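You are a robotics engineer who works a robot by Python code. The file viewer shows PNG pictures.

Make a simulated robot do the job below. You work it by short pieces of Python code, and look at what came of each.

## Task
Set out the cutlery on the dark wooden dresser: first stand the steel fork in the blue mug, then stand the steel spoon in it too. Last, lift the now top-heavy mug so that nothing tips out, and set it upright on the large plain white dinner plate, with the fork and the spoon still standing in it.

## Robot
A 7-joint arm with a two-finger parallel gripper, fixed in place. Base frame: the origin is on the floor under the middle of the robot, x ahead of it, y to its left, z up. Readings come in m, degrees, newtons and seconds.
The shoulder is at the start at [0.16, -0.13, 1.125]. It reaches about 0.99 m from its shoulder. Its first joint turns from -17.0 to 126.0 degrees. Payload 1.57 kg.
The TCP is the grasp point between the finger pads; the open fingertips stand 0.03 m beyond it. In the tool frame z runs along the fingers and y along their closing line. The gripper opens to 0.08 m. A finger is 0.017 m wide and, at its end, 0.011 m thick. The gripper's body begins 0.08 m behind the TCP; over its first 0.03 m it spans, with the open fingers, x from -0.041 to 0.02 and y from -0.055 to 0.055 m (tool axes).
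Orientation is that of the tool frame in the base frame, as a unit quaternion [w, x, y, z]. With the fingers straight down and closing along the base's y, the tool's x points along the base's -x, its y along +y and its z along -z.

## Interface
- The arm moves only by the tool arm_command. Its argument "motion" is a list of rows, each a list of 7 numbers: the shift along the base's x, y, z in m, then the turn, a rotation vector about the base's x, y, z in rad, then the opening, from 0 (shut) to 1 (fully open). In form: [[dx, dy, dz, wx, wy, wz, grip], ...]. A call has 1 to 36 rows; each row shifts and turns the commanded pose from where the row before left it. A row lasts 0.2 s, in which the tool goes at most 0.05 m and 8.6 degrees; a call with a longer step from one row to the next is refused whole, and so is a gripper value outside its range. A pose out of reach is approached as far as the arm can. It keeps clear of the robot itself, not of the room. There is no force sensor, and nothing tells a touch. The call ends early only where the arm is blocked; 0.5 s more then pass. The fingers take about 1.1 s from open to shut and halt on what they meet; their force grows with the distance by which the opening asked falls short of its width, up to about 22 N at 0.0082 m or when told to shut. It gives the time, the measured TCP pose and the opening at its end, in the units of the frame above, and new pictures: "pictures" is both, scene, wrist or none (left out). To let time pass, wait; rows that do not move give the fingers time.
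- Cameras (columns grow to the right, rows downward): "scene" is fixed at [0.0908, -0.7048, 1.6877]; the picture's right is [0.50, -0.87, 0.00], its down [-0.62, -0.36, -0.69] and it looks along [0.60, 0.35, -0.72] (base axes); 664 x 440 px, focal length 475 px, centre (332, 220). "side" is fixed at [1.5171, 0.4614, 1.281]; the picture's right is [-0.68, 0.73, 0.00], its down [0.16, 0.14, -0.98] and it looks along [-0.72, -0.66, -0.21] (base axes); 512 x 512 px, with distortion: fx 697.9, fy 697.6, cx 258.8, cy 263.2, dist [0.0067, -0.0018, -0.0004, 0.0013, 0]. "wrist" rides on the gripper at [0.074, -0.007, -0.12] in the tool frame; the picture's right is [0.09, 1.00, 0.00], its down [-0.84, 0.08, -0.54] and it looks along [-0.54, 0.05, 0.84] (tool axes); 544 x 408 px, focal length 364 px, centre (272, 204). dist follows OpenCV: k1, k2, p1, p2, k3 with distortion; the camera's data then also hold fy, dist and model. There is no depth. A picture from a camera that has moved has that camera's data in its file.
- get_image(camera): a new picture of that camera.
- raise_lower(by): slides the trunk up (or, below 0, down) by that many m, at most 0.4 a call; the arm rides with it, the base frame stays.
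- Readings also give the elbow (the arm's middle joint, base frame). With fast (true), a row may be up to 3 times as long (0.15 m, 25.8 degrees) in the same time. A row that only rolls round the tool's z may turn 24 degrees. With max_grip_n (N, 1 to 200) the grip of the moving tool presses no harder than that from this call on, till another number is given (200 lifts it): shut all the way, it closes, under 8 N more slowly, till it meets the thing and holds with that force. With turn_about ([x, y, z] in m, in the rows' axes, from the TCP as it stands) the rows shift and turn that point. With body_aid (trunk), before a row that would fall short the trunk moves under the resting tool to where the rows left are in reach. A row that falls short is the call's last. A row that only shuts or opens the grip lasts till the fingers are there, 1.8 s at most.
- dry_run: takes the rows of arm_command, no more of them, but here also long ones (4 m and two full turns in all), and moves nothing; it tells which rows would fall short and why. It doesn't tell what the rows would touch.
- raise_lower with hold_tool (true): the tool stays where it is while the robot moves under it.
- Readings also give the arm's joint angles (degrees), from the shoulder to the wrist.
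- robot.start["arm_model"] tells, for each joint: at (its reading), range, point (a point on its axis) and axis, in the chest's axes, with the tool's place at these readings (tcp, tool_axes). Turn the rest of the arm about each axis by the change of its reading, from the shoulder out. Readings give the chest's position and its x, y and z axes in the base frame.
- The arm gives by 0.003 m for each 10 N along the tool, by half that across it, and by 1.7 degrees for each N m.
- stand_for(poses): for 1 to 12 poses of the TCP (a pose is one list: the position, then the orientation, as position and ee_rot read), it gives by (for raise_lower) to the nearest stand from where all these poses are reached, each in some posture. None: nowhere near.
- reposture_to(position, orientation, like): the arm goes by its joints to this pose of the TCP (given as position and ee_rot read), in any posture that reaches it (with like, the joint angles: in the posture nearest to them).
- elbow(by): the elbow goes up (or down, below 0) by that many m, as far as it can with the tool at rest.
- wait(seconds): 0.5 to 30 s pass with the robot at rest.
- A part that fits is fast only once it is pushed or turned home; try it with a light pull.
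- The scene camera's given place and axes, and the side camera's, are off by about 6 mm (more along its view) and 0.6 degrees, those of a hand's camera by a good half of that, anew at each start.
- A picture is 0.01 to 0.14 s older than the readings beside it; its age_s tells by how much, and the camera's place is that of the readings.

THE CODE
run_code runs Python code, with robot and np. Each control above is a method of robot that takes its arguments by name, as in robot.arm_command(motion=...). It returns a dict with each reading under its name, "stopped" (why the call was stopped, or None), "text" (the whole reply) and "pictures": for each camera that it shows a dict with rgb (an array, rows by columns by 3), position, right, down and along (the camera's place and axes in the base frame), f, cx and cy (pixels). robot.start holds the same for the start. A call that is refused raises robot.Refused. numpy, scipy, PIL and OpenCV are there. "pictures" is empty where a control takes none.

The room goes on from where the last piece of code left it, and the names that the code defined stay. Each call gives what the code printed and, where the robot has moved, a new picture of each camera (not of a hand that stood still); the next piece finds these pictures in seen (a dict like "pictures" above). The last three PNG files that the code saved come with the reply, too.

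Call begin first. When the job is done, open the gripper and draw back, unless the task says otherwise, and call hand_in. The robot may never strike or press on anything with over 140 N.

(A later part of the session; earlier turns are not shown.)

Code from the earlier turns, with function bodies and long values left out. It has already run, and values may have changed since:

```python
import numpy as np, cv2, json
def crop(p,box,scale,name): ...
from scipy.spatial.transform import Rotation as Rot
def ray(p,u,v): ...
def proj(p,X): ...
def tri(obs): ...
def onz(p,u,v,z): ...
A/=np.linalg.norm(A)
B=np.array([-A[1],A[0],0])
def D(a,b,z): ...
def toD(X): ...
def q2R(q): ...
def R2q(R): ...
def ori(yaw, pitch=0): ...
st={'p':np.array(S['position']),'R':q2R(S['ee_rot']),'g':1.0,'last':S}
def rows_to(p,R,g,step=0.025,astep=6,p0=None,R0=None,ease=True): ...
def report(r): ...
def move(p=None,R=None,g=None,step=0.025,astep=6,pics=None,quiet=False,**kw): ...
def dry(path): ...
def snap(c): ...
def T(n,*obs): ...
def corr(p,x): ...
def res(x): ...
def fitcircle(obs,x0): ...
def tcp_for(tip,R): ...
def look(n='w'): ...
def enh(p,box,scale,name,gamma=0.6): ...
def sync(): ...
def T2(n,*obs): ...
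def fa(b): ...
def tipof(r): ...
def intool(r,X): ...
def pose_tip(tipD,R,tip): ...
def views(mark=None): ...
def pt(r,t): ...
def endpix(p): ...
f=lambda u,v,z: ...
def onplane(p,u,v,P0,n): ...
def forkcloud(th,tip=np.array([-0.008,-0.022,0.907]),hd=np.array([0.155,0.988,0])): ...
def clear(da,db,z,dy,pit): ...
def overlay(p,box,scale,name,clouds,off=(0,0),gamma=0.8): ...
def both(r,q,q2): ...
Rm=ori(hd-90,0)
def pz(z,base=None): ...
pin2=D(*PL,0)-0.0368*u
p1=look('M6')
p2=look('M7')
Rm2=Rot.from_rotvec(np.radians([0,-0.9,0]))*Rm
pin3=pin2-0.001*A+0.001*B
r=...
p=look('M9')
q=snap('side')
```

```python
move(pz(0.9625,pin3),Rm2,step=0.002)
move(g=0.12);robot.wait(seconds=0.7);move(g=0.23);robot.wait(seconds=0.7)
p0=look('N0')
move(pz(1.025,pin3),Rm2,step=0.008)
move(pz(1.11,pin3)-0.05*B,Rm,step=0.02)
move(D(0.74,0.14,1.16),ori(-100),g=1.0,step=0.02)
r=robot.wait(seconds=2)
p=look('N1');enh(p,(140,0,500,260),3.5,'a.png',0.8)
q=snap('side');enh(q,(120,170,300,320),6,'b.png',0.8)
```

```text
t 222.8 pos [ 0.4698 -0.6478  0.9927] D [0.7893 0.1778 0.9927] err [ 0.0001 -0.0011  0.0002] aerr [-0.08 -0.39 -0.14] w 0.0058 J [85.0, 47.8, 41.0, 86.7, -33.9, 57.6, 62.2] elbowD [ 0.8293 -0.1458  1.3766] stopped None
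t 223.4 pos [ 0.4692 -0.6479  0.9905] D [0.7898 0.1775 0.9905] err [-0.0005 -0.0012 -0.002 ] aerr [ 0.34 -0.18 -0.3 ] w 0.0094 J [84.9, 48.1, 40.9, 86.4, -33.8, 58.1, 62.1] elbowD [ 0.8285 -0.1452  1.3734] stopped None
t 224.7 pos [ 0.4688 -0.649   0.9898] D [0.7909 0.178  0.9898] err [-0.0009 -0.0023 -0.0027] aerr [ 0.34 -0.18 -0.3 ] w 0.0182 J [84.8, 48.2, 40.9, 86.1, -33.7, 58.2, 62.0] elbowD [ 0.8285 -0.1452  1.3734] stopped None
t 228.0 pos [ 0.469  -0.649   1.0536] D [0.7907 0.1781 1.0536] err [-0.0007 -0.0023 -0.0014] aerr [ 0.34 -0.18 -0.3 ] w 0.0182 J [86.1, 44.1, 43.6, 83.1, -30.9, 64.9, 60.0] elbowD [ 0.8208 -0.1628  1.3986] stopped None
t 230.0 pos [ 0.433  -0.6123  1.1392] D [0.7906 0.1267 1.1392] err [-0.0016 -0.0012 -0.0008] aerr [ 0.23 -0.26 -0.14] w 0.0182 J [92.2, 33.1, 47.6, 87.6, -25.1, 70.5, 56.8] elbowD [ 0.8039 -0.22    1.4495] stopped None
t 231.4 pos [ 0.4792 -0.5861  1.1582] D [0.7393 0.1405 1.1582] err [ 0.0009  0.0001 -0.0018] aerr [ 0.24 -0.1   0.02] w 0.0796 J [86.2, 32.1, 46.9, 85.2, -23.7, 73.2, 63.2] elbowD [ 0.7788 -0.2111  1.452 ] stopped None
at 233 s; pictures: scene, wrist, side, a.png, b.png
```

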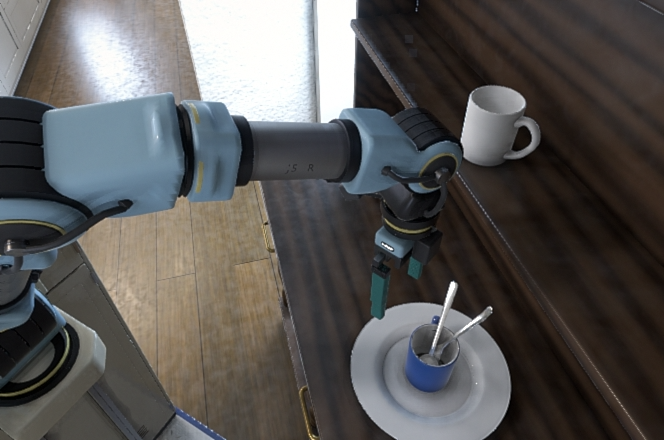

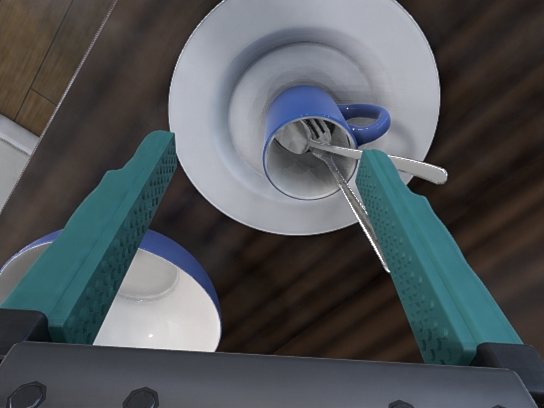

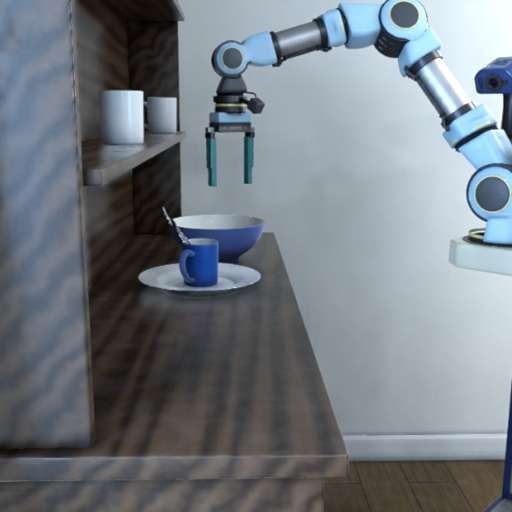

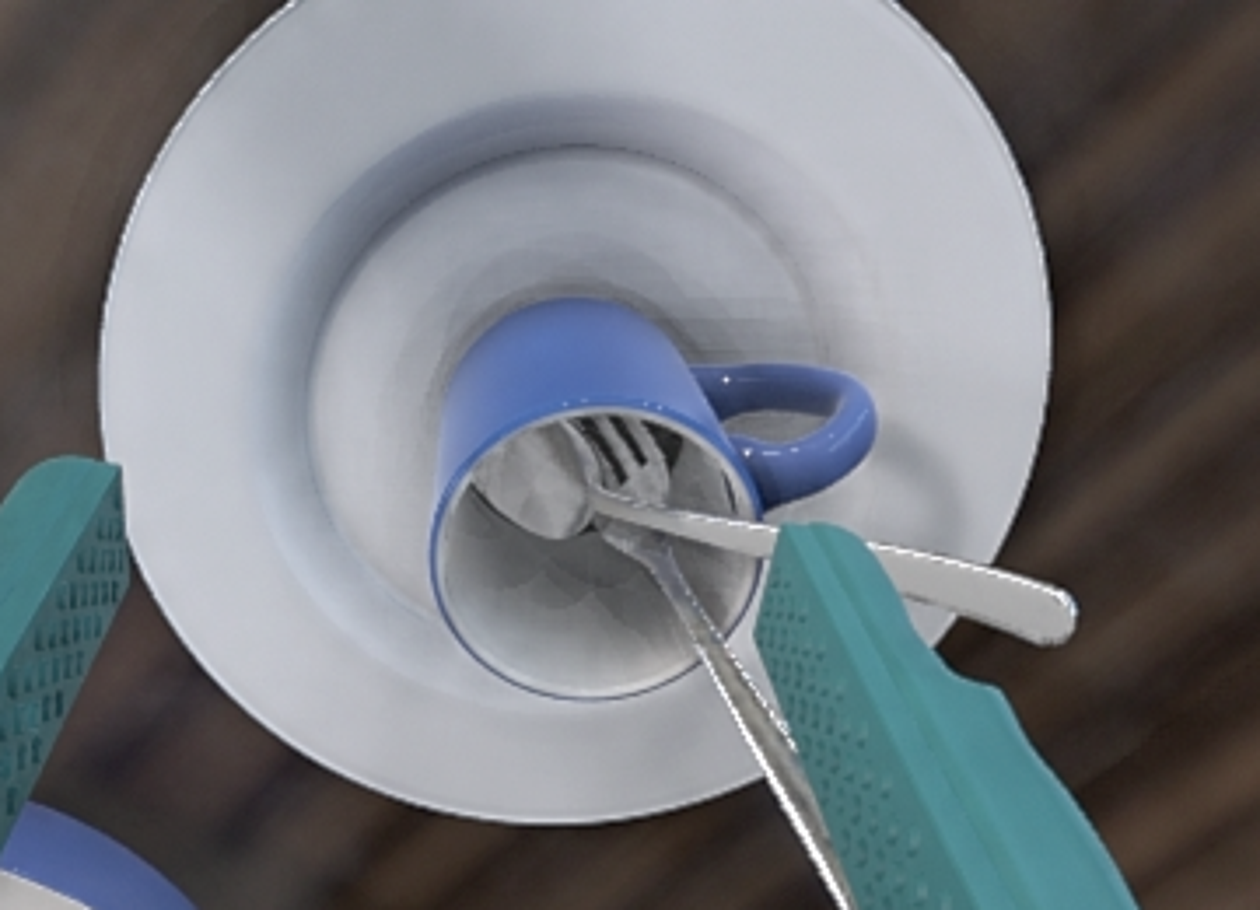

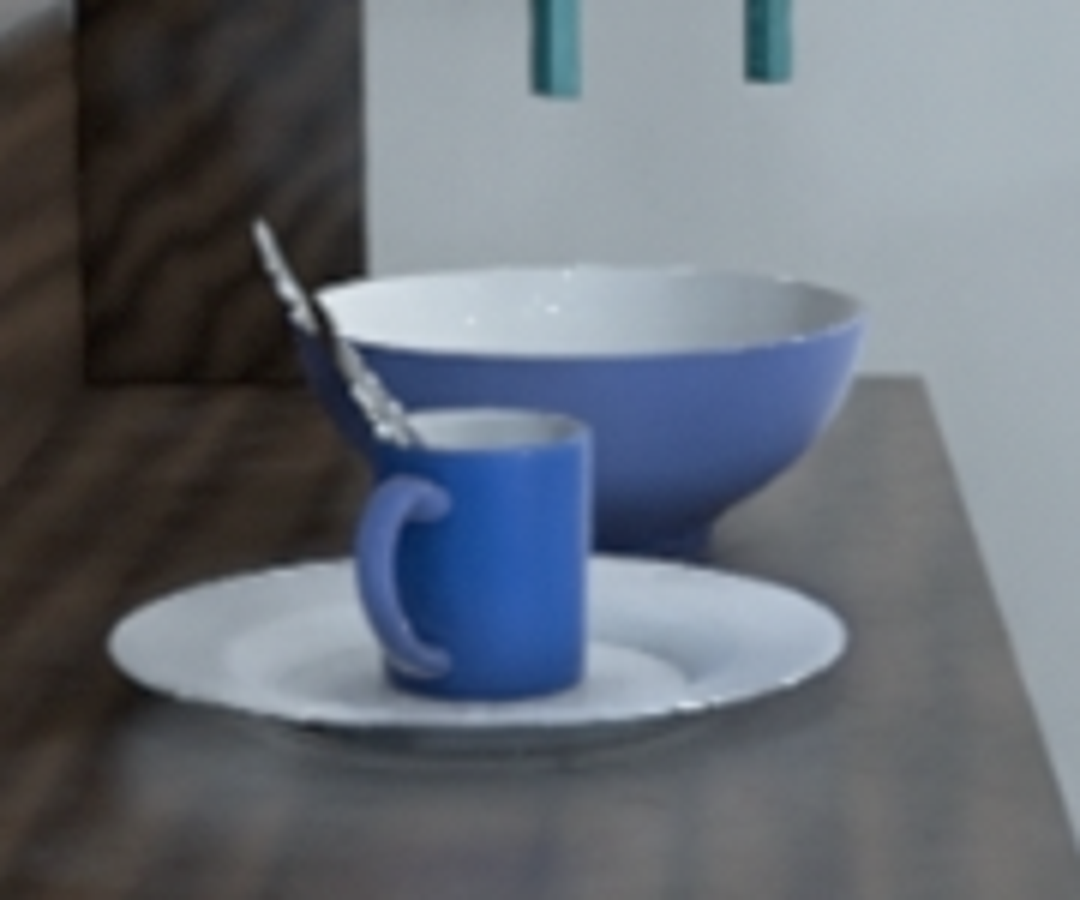

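```python
tg=(D(0.50,0.02,1.17),ori(-70));dry([tg])
move(*tg,step=0.03)
robot.wait(seconds=4)
q2=snap('scene');enh(q2,(330,260,530,440),5,'c.png',0.8)
q=snap('side');enh(q,(120,170,300,320),6,'b.png',0.8)
```

```text
every row is in reach
t 236.8 pos [ 0.5647 -0.3341  1.1694] D [0.5015 0.0211 1.1694] err [-0.0003 -0.0018 -0.0006] aerr [ 0.12 -0.23 -0.3 ] w 0.0796 J [78.2, 19.9, 63.7, 105.0, -19.3, 66.9, 62.2] elbowD [ 0.6996 -0.2604  1.5015] stopped None
at 241 s; pictures: scene, wrist, side, c.png, b.png
```

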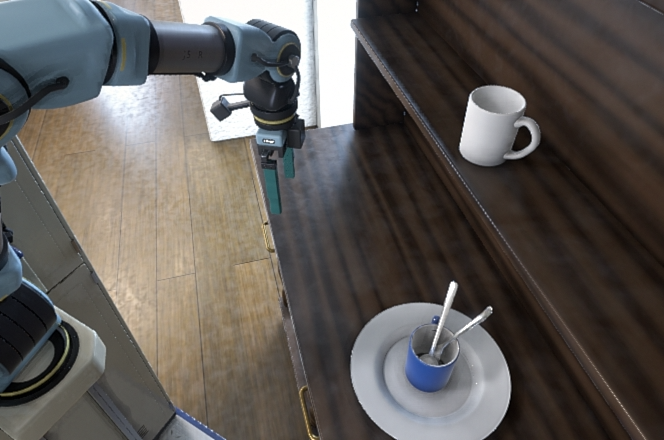

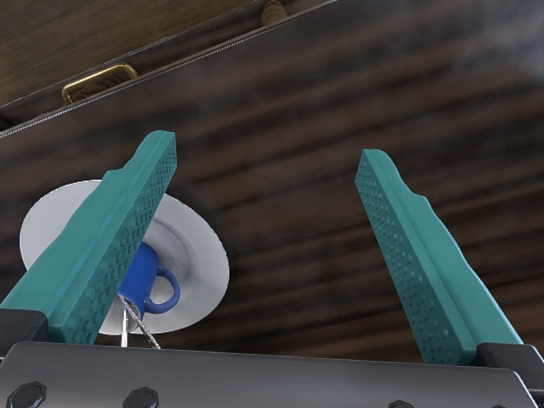

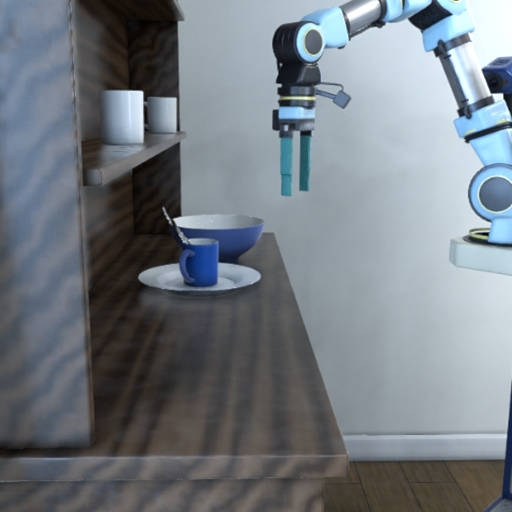

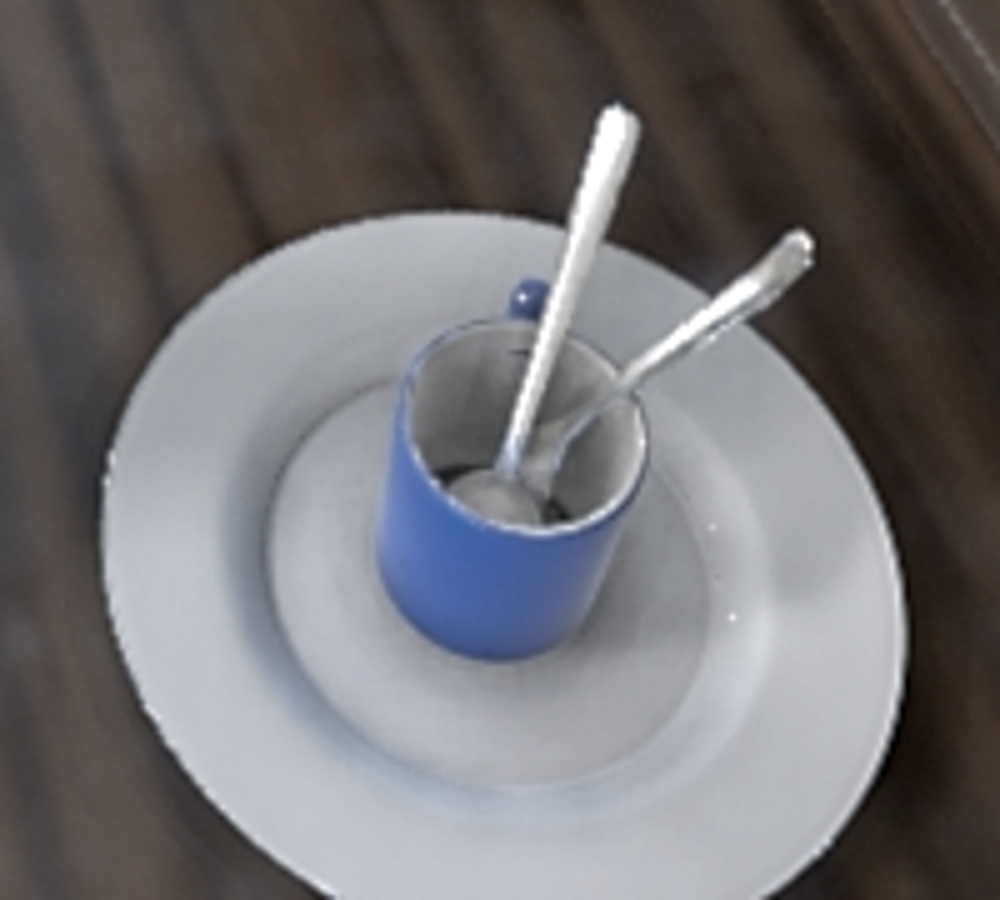

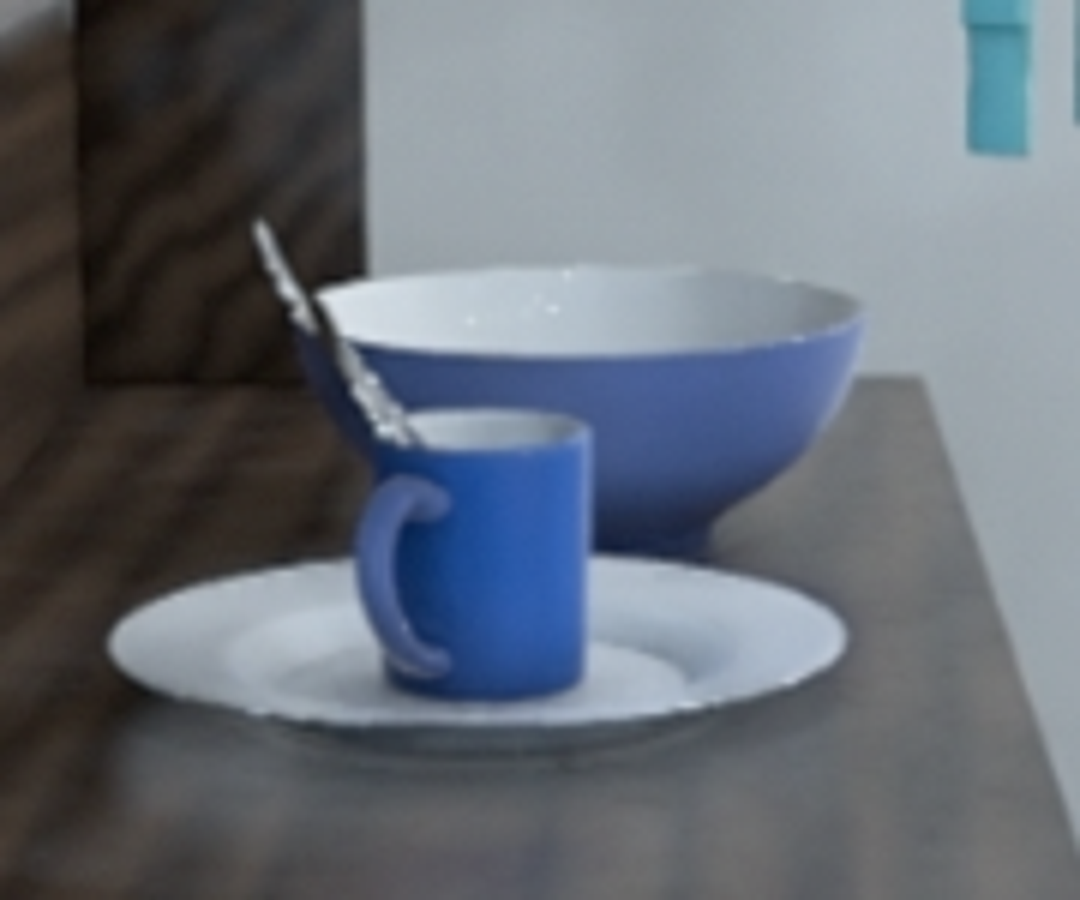

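Request:
hand_in()

```text
Handed in.
```

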